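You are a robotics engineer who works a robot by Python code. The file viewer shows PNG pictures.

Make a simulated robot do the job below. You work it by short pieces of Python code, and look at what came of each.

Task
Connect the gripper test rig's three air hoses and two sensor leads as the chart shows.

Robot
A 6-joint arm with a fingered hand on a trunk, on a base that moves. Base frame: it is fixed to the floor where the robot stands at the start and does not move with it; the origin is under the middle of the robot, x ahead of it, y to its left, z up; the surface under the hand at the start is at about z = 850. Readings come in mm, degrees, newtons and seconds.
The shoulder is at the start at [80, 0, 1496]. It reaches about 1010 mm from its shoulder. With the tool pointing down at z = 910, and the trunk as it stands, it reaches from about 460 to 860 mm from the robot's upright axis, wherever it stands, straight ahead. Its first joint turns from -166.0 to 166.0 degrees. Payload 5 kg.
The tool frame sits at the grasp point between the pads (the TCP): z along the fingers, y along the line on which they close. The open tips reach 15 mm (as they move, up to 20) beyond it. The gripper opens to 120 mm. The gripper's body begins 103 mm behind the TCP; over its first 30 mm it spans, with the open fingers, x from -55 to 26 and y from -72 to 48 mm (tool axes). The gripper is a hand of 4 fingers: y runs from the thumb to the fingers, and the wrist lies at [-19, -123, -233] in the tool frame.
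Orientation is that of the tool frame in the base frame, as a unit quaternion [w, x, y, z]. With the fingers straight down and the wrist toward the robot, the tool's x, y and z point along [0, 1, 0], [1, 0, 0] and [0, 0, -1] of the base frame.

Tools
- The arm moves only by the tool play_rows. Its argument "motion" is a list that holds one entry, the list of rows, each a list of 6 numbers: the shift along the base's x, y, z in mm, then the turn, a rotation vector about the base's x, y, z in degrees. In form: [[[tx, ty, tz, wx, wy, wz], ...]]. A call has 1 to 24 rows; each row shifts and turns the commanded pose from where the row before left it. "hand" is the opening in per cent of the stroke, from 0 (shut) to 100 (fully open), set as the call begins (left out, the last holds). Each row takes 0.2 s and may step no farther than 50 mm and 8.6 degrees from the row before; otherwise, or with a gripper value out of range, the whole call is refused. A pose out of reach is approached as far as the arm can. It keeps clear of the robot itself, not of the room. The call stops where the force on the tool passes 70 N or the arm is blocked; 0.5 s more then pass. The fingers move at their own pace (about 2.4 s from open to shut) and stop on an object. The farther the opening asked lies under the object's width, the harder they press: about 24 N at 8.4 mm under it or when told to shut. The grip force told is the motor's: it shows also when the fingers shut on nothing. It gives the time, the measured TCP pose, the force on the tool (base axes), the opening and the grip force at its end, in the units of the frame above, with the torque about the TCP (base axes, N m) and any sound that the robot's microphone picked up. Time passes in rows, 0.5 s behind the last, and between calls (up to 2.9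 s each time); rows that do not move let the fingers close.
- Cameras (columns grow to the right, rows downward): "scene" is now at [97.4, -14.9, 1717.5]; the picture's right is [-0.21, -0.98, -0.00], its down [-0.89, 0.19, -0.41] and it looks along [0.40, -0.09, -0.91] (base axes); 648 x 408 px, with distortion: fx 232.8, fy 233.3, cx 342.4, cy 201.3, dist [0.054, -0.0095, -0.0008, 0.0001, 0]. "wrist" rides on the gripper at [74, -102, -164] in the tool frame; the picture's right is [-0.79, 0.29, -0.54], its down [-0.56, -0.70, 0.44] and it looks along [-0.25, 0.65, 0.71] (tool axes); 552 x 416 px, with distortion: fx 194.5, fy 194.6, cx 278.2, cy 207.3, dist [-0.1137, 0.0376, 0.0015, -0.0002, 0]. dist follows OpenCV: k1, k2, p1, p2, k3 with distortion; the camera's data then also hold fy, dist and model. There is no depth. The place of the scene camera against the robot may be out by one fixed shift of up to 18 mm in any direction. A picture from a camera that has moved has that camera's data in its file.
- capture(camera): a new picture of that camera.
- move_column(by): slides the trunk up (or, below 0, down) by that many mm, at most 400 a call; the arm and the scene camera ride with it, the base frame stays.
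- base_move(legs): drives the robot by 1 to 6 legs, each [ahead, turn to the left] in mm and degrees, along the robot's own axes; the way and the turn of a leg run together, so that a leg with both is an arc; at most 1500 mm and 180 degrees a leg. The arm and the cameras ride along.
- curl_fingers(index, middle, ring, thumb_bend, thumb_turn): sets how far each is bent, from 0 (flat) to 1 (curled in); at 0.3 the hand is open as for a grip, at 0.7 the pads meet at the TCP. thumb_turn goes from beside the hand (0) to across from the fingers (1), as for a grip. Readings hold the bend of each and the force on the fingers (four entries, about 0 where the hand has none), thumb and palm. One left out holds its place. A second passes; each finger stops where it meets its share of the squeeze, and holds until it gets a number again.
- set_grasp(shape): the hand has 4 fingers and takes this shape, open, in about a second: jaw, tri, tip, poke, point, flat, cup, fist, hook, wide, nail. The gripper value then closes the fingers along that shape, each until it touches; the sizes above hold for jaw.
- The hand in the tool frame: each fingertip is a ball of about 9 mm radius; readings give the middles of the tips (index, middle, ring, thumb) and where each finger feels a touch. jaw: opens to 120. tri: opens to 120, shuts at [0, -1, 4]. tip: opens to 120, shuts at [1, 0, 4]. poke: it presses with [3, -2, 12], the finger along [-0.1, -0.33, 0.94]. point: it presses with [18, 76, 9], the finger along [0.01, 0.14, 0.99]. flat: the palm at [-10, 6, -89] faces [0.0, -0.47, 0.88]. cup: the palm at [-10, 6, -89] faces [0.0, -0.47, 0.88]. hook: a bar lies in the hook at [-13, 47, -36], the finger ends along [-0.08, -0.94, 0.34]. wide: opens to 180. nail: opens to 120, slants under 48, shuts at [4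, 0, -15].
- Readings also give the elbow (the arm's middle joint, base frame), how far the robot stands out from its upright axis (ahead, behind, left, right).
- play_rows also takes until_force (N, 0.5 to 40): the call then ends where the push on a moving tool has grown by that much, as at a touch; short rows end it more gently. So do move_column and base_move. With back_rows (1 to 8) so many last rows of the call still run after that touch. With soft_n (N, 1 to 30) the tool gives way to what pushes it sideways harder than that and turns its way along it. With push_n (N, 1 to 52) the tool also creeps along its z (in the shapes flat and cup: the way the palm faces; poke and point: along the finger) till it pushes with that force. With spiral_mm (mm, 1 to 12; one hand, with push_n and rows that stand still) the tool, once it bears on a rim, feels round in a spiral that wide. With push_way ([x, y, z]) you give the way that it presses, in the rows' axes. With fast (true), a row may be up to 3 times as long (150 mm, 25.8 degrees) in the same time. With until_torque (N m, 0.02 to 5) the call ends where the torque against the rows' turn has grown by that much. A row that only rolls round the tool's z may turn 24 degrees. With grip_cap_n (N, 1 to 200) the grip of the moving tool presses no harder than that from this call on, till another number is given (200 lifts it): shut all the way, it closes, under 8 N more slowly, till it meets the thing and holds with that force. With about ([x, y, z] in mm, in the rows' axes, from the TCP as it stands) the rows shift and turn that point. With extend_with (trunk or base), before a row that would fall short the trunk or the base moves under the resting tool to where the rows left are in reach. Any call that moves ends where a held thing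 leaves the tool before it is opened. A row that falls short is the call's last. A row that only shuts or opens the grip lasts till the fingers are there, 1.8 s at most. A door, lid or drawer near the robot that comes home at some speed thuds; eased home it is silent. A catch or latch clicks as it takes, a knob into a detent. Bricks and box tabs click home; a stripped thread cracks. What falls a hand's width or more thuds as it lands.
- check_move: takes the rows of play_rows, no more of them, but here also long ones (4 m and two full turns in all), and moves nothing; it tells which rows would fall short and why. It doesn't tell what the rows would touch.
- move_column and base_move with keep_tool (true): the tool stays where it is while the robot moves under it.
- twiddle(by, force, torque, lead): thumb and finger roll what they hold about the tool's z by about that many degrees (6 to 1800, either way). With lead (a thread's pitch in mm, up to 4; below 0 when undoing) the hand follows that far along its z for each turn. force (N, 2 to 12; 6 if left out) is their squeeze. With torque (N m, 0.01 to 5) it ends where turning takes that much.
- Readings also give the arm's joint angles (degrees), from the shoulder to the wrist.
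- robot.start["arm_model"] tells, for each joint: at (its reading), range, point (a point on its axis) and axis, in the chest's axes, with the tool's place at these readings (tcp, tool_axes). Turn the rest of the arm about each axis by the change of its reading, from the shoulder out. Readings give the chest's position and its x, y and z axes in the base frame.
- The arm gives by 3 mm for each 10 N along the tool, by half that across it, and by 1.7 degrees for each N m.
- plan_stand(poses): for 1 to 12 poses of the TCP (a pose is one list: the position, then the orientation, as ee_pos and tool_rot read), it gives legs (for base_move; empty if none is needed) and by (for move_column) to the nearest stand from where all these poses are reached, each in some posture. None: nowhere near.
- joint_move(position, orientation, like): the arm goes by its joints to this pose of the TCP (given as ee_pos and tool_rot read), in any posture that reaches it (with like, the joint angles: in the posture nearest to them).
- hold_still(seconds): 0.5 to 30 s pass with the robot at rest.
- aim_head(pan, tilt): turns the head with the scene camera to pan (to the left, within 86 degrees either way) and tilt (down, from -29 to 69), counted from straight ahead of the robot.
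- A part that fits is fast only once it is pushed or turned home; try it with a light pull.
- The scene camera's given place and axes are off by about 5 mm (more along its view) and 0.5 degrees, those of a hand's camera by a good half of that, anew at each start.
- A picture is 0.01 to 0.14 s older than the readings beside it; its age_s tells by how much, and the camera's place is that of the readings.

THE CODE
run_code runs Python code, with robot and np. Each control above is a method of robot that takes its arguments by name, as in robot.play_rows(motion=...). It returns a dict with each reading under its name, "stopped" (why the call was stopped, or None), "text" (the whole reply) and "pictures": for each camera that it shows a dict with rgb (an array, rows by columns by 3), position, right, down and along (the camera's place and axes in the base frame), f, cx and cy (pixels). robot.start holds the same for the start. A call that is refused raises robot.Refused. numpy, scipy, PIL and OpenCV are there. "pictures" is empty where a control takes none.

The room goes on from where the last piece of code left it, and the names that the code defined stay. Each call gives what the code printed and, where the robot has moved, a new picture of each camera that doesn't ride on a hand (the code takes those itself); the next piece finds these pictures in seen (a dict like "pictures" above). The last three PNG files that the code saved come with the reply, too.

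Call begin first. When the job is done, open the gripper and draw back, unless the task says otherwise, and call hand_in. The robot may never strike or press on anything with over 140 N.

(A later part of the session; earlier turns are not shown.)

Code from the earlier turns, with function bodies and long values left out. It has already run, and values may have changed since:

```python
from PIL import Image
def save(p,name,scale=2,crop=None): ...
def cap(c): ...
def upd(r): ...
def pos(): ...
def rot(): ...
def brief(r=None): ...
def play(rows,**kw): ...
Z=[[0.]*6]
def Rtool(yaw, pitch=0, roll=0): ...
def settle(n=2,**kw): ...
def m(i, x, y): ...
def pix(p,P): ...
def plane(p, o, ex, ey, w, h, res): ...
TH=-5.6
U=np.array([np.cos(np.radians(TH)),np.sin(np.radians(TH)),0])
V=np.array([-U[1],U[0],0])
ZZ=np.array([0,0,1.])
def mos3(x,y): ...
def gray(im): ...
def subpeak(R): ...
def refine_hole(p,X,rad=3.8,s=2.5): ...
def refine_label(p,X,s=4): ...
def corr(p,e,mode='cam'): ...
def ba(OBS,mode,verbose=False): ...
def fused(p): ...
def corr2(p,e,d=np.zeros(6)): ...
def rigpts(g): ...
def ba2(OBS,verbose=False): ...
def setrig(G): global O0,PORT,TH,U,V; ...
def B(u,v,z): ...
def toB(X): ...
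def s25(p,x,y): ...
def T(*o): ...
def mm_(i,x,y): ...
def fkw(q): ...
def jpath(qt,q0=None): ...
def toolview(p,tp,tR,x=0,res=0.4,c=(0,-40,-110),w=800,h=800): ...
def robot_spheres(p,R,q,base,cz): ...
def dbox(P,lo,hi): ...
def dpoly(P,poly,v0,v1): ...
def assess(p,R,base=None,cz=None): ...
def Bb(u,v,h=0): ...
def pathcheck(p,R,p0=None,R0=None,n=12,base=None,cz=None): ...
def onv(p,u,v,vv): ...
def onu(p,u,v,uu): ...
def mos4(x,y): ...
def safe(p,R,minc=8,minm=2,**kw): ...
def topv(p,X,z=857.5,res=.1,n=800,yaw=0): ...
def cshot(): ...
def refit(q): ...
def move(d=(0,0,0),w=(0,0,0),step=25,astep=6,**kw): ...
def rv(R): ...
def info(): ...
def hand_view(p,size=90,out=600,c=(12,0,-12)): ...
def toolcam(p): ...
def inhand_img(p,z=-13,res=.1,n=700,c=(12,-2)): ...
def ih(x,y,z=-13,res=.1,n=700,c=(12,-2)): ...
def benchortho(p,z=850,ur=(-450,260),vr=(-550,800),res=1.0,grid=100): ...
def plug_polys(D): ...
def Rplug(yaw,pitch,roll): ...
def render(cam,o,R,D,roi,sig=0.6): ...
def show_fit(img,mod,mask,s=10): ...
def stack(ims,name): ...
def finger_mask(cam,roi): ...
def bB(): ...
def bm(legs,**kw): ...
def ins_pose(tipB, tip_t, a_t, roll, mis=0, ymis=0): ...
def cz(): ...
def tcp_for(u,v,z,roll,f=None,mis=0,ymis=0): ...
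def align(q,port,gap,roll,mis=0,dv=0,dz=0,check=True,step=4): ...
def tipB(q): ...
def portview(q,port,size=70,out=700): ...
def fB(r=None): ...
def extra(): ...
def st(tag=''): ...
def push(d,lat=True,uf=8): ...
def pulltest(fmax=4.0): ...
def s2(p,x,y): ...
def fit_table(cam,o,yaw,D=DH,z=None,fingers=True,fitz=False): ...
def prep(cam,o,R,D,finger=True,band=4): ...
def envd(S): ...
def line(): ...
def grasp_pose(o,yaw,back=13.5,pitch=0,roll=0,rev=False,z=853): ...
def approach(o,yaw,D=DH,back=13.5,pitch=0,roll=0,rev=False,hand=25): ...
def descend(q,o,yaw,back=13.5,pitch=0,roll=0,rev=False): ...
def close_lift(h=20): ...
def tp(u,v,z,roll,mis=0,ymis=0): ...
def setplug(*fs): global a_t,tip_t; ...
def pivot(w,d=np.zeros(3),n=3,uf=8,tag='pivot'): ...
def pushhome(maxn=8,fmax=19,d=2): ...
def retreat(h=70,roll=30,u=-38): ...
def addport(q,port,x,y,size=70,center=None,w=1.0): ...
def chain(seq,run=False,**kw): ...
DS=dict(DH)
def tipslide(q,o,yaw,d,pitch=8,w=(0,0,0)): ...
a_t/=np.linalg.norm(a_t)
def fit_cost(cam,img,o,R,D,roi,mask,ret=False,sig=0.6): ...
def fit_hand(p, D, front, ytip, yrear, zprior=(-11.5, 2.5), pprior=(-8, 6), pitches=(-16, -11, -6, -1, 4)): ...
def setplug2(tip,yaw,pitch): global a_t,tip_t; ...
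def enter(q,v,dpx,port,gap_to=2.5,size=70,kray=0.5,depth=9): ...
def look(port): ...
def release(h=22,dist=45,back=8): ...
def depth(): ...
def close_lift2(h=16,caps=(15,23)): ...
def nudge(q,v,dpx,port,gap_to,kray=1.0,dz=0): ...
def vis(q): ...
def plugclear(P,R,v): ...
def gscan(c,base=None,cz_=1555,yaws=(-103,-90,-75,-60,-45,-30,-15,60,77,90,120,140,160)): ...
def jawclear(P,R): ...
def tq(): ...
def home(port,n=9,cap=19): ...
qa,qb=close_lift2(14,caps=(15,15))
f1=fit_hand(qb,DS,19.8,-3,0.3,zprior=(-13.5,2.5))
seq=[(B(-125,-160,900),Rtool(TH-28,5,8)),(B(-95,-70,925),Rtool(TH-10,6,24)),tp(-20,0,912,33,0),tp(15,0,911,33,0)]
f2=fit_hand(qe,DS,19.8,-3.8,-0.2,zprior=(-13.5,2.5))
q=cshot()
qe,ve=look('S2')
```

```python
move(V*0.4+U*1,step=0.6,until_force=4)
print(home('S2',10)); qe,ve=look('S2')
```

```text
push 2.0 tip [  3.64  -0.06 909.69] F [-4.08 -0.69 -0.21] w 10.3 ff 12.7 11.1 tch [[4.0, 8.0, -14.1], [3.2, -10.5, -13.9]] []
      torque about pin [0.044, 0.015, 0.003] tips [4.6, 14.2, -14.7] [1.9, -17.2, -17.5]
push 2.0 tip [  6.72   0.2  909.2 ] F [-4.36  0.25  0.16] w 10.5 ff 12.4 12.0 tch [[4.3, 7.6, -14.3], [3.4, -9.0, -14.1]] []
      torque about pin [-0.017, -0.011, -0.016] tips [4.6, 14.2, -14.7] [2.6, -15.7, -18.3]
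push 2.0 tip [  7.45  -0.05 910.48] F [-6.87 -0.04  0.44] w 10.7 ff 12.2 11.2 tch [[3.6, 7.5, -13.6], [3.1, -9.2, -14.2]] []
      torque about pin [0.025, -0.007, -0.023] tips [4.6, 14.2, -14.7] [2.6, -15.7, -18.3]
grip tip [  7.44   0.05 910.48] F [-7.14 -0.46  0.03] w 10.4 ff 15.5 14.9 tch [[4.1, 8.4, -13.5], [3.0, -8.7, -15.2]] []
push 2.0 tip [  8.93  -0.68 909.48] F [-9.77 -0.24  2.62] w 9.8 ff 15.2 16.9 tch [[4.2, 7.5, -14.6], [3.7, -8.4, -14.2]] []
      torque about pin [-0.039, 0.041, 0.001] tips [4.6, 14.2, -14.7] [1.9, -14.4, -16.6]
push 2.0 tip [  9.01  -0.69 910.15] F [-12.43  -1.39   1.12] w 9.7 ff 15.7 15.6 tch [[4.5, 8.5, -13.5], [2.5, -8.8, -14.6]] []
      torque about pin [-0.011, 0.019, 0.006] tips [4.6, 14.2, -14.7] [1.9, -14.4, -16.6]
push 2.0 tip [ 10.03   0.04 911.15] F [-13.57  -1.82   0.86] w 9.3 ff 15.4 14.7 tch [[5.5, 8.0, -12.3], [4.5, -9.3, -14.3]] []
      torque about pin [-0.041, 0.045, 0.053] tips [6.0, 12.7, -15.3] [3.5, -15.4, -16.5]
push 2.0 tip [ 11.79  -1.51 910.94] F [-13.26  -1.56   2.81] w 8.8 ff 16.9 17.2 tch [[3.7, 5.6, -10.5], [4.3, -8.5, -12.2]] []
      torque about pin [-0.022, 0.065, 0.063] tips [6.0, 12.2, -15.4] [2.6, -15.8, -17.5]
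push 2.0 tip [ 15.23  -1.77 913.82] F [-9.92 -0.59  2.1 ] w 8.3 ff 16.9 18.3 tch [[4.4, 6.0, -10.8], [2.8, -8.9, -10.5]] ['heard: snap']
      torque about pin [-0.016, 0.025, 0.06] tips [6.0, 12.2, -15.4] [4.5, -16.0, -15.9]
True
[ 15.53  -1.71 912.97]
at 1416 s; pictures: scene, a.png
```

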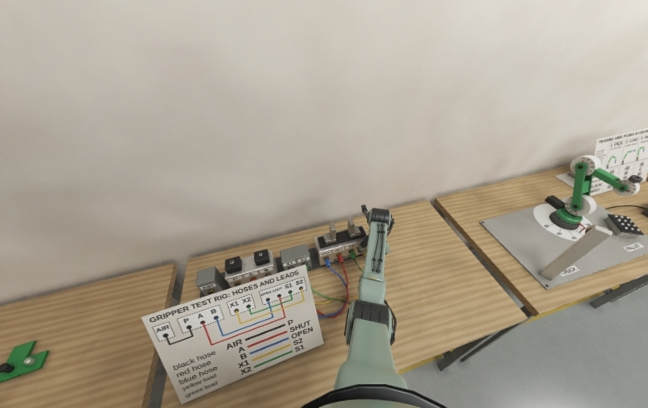

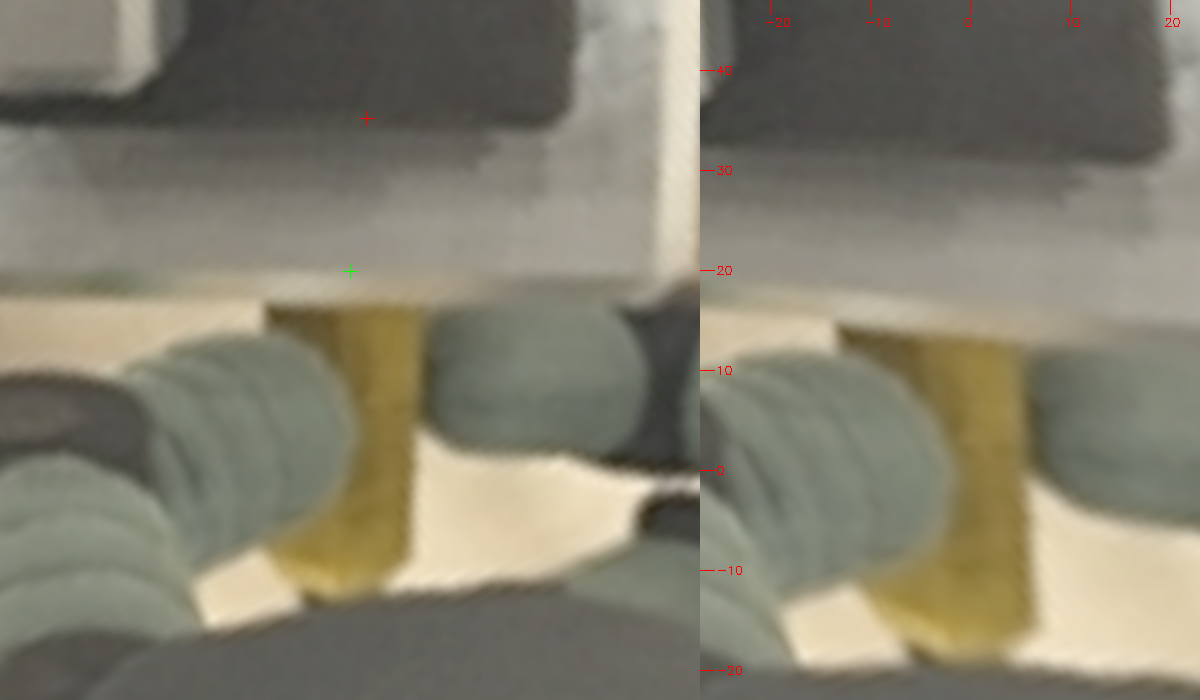

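```python
release(22,50,14); settle()
print(safe(B(-85,10,990),Rtool(TH,10,26),step=12,astep=3,until_force=4))
print(safe(B(-80,85,990),Rtool(TH,8,26),step=12,astep=3,until_force=4)); settle(); qA=cshot(); save(qA,'a.png',2); print(toB(qA['position']))
Image.fromarray(benchortho(qA,911,ur=(-70,30),vr=(-40,340),res=0.3,grid=1000)).save('b.png')
```

```text
push -2.0 tip [ 15.25  -1.78 914.14] F [-8.09  0.48  1.36] w 8.1 ff 15.8 18.4 tch [[4.4, 6.5, -10.9], [4.2, -9.0, -11.1]] []
push -2.0 tip [ 14.82  -1.81 914.42] F [-4.15  1.13  1.82] w 8.0 ff 15.7 18.8 tch [[3.3, 6.1, -10.1], [3.6, -9.4, -10.8]] []
push -2.0 tip [ 15.25  -2.07 912.72] F [0.85 0.24 2.41] w 7.8 ff 16.8 18.8 tch [[4.3, 6.1, -10.5], [5.0, -9.2, -10.7]] []
push -1.2 tip [ 14.76  -1.91 913.06] F [ 2.04 -0.12  1.68] w 7.8 ff 17.0 18.0 tch [[4.4, 5.9, -9.4], [5.0, -8.4, -10.3]] []
push -1.2 tip [ 12.49  -0.4  914.58] F [4.02 0.35 0.03] w 7.5 ff 18.3 18.5 tch [[3.0, 6.4, -8.7], [5.7, -8.8, -10.7]] []
push 1.5 tip [ 12.78  -0.37 914.68] F [ 3.27 -0.5   1.01] w 7.9 ff 19.0 18.4 tch [[1.9, 5.9, -9.3], [3.9, -8.7, -9.7]] []
open tip [ 11.74  -1.73 914.27] F [-0.16  0.45 -0.07] w 27.2 ff 0.0 0.1 tch [] []
(18, 2, [9, 30, 0, 72, -1, -96, 63], {'rig': (14.0, 2), 'table': (44.0, 7)})
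away tip [ -1.6  -28.22 956.74] F [-0.21 -0.83 -0.2 ] w 27.2 ff 0.0 0.0 tch [] []
(12, 2, [8, 18, 0, 99, -4, -103, 58], {'rig': (30.0, 0)})
(8, 0, [-1, 15, 0, 103, -7, -107, 66], {})
[ -35.25  101.84 1189.55]
at 1439 s; pictures: scene, a.png, b.png
```

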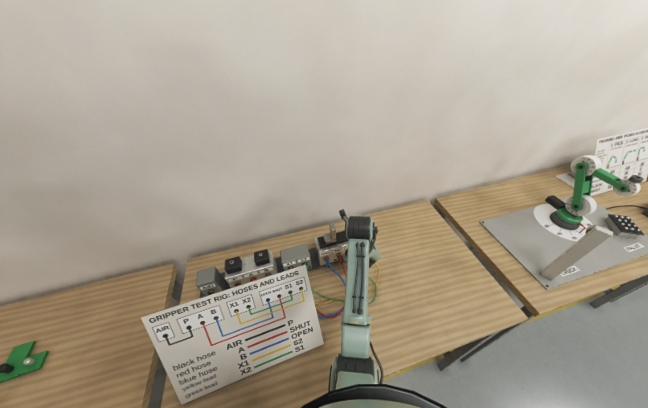

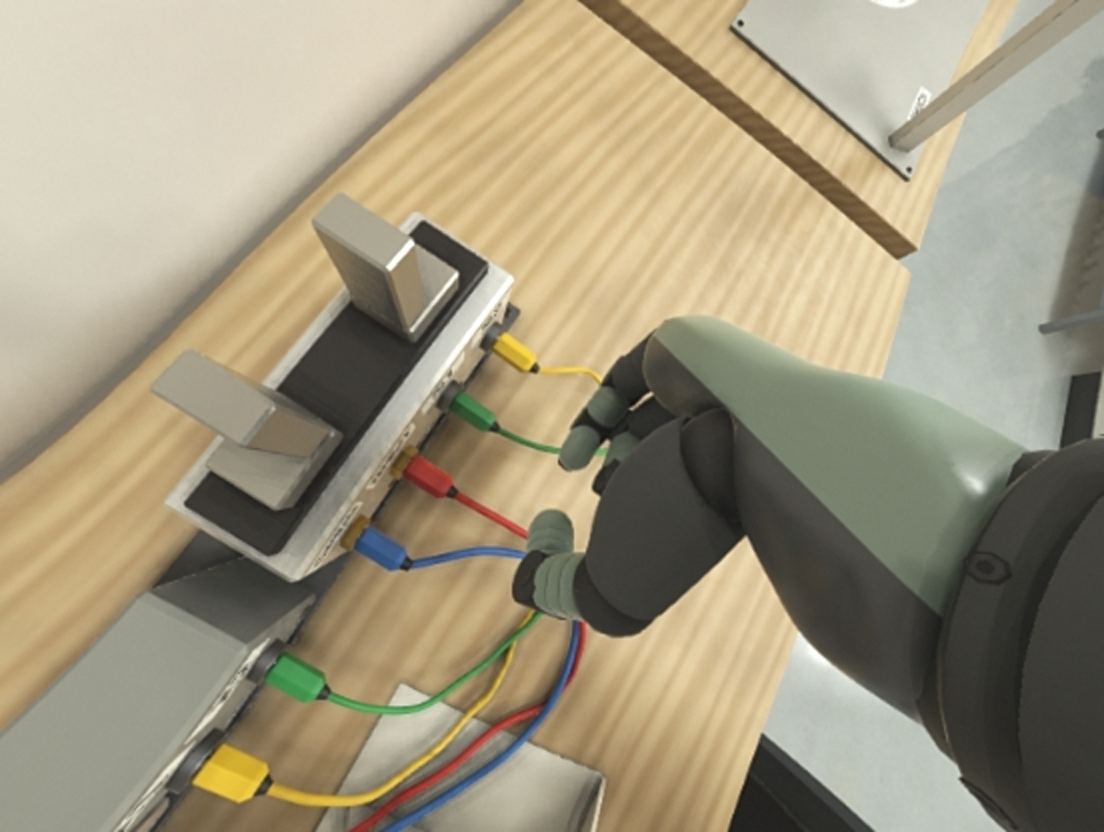

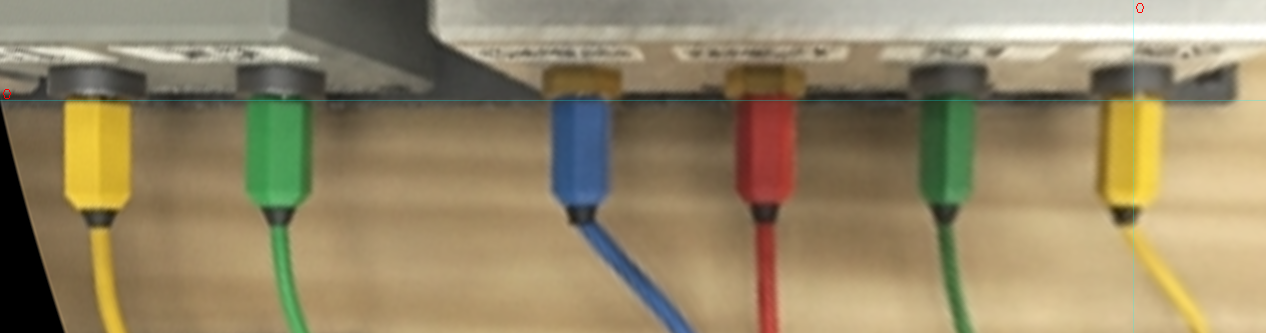

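```python
upd(robot.move_column(by=50)); print(cz(),toB(pos()))
for zz,pp,rr in ((1050,6,28),(1120,18,20),(1170,25,15)):
    seq=[(B(-30,170,zz),Rtool(TH,pp,rr)),(B(-26,490,zz),Rtool(TH,pp,rr))]
    print(zz,pp,rr); chain(seq)
```

```text
1554.7 [ -80.41   85.92 1038.4 ]
1050 6 28
(5, 0, [-12, 20, 0, 98, -8, -110, 76], {'rig': (44.0, 7)})
(1, 3, [-48, 26, 0, 89, -12, -112, 110], {'chart': (30.0, 16), 'rig': (44.0, 7)})
1120 18 20
(6, 1, [-15, 16, 0, 113, -15, -109, 77], {})
(0, 3, [-54, 25, 0, 100, -26, -115, 110], {'chart': (41.0, 12)})
1170 25 15
(6, 2, [-18, 16, 0, 121, -21, -109, 78], {})
(-2, 3, [-58, 26, 0, 104, -37, -117, 109], {})
at 1440 s; pictures: scene
```

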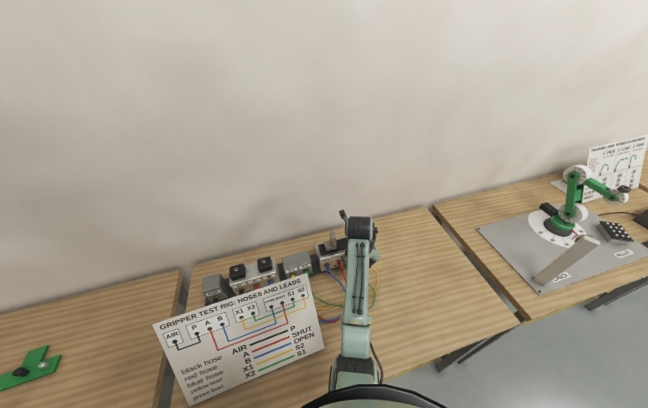

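```python
bm([[-90,0]])
seq=[(B(-30,170,1050),Rtool(TH,7,28)),(B(-26,480,1050),Rtool(TH,7,28))]
chain(seq)
for P_,R_ in seq: safe(P_,R_,step=15,astep=3,until_force=4,minc=15)
settle(); qB=cshot(); save(qB,'a.png',2); print(toB(qB['position']))
Image.fromarray(benchortho(qB,911,ur=(-70,30),vr=(230,640),res=0.3,grid=1000)).save('b.png')
```

```text
base [-721.05  335.07  -23.  ] tcp [-165.36  121.91 1040.7 ] w 27.2 stop None [-0.8, 14.6, 0.0, 103.4, -7.0, -106.1, 65.4]
(8, 2, [-10, 32, 0, 78, -7, -101, 75], {'rig': (44.0, 7)})
(10, 2, [-40, 34, 0, 74, -11, -104, 105], {'chart': (29.0, 16), 'rig': (44.0, 7)})
[  26.51  490.2  1251.63]
at 1462 s; pictures: scene, a.png, b.png
```

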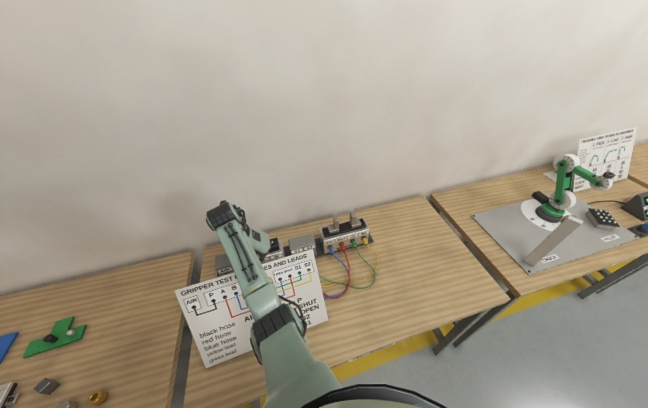

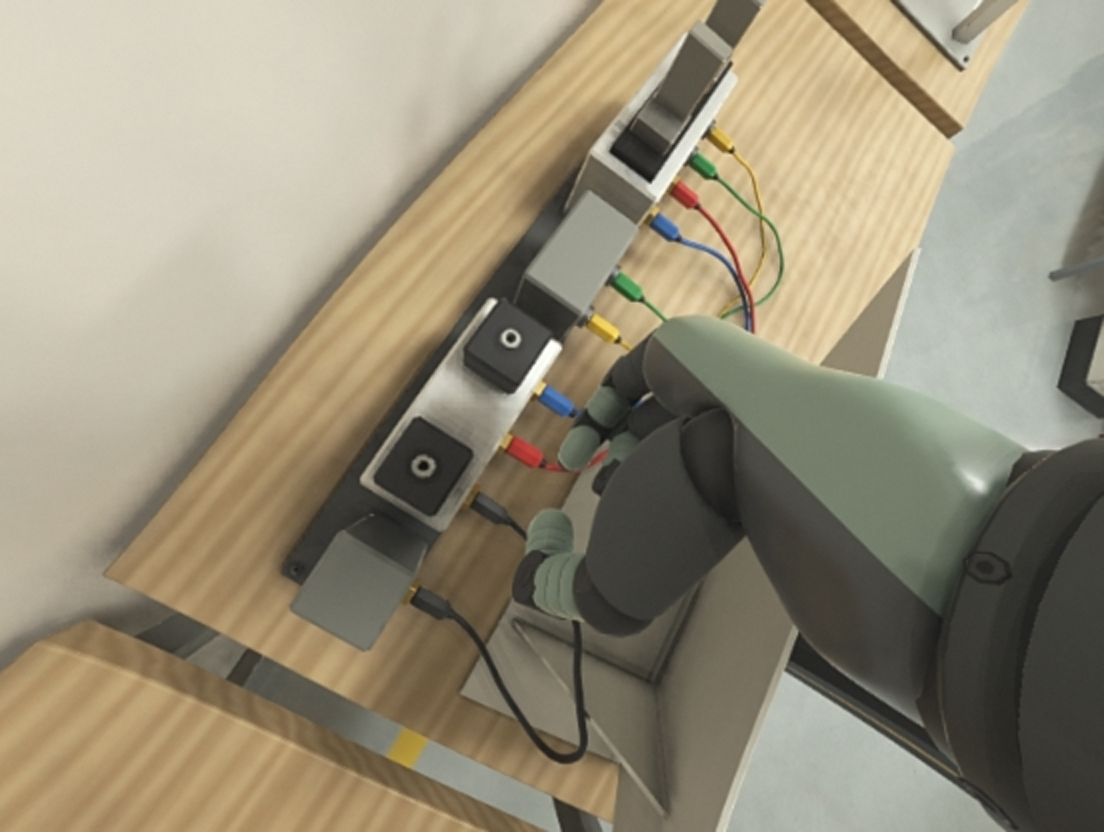

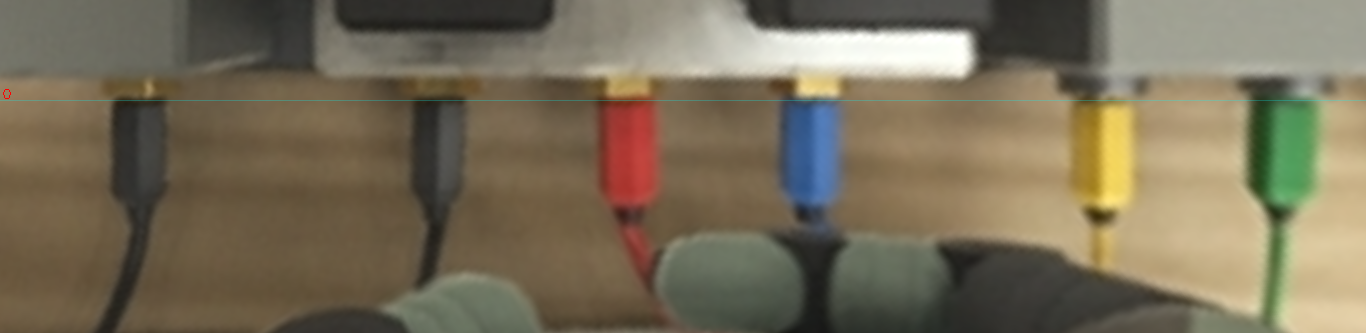

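```python
print(safe(B(-30,170,1050),Rtool(TH,7,28),step=15,astep=3,until_force=4,minc=15))
print(safe(B(-130,20,1090),Rtool(TH+30,8,8),step=20,astep=4,until_force=4))
print(safe(B(-270,-120,1120),Rtool(TH+45,5,0),step=20,astep=4,until_force=4))
play(Z*3,hand=100,grip_cap_n=200); bm([[-120,0]])
upd(robot.aim_head(pan=18,tilt=42)); upd(robot.hold_still(seconds=3)); brief()
p=cap('scene'); save(p,'a.png',2); Image.fromarray(benchortho(p,855,res=1.0)).save('b.png')
```

```text
(10, 2, [-10, 32, 0, 78, -7, -101, 75], {'chart': (29.0, 16), 'rig': (44.0, 7)})
(14, 3, [6, 20, 0, 102, -9, -93, 31], {'rig': (45.0, 7)})
(22, 2, [31, 17, 0, 111, 10, -91, -4], {})
base [-827.94  378.76  -22.82] tcp [-381.8   -71.31 1120.7 ] w 115.9 stop None [31.7, 16.6, 0.0, 111.2, 9.8, -91.8, -4.5]
t 1501.8 pos [218.5, 34.4, 1121.1] q [-0.017, 0.943, 0.329, 0.041] F [0.0, 0.3, -0.5] T [0.01, -0.04, -0.05] w 115.9 gf 0.0 ff [0.0, 0.0, 0.0, 0.0, 0.1, 0.0] stop None
    ['mean force: [0.05, -0.05, 0.07]']
at 1502 s; pictures: scene, a.png, b.png
```

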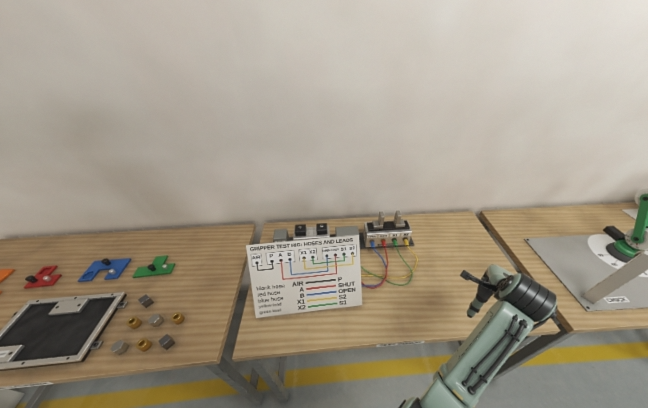

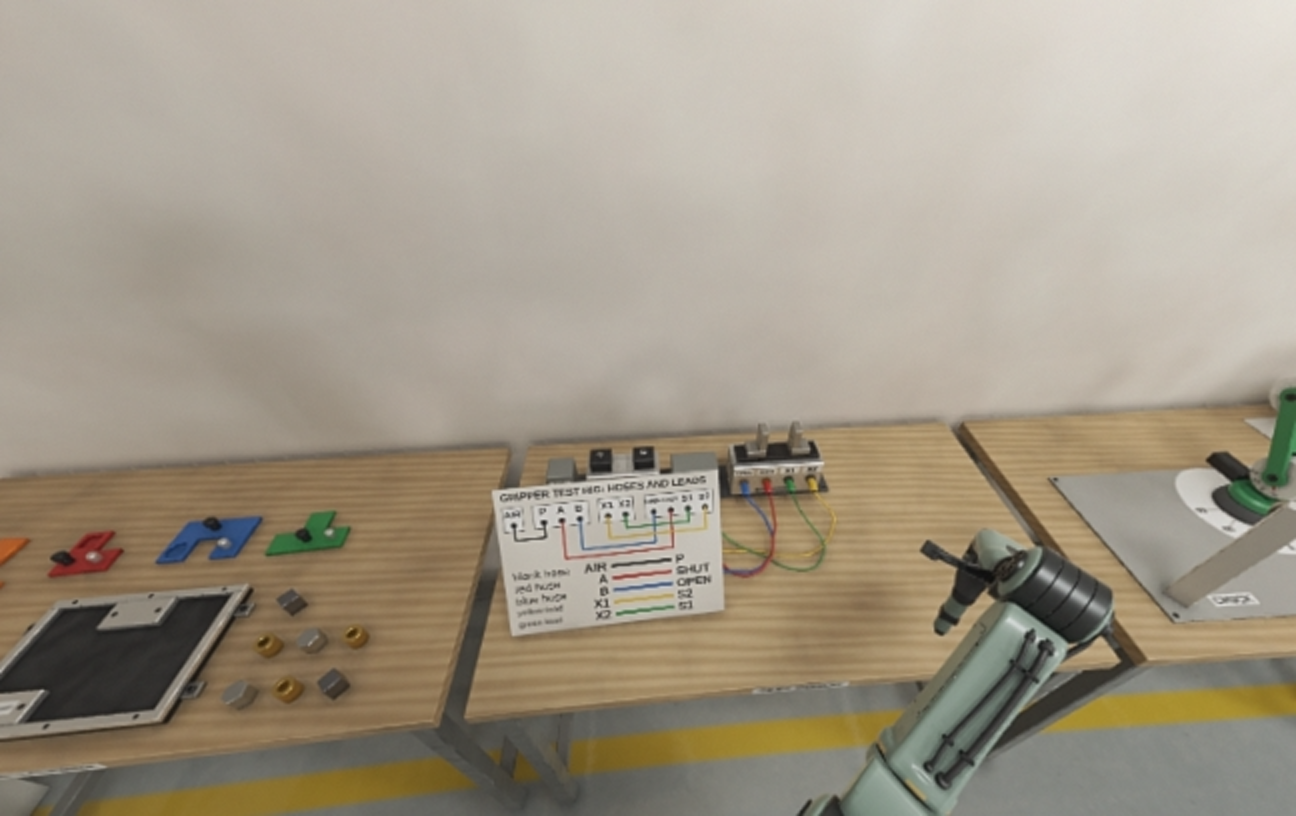

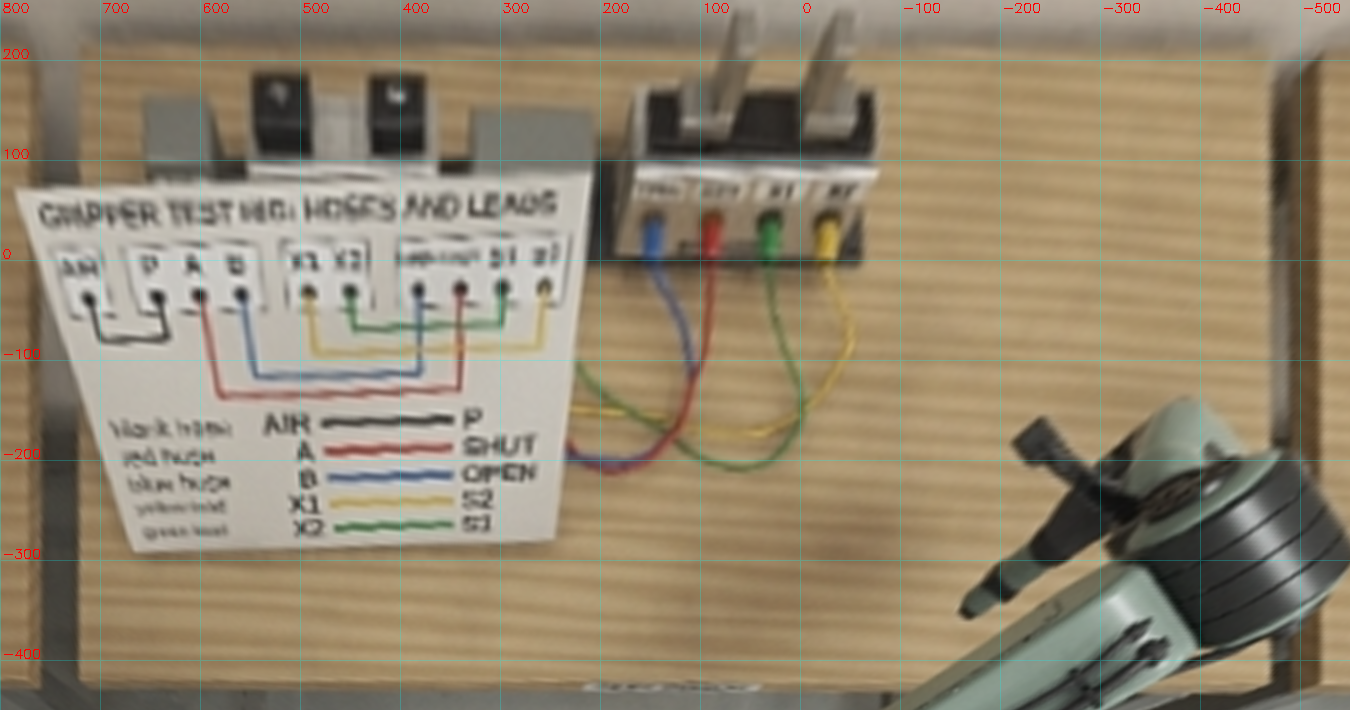

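Request:
hand_in()

```text
Handed in.
```

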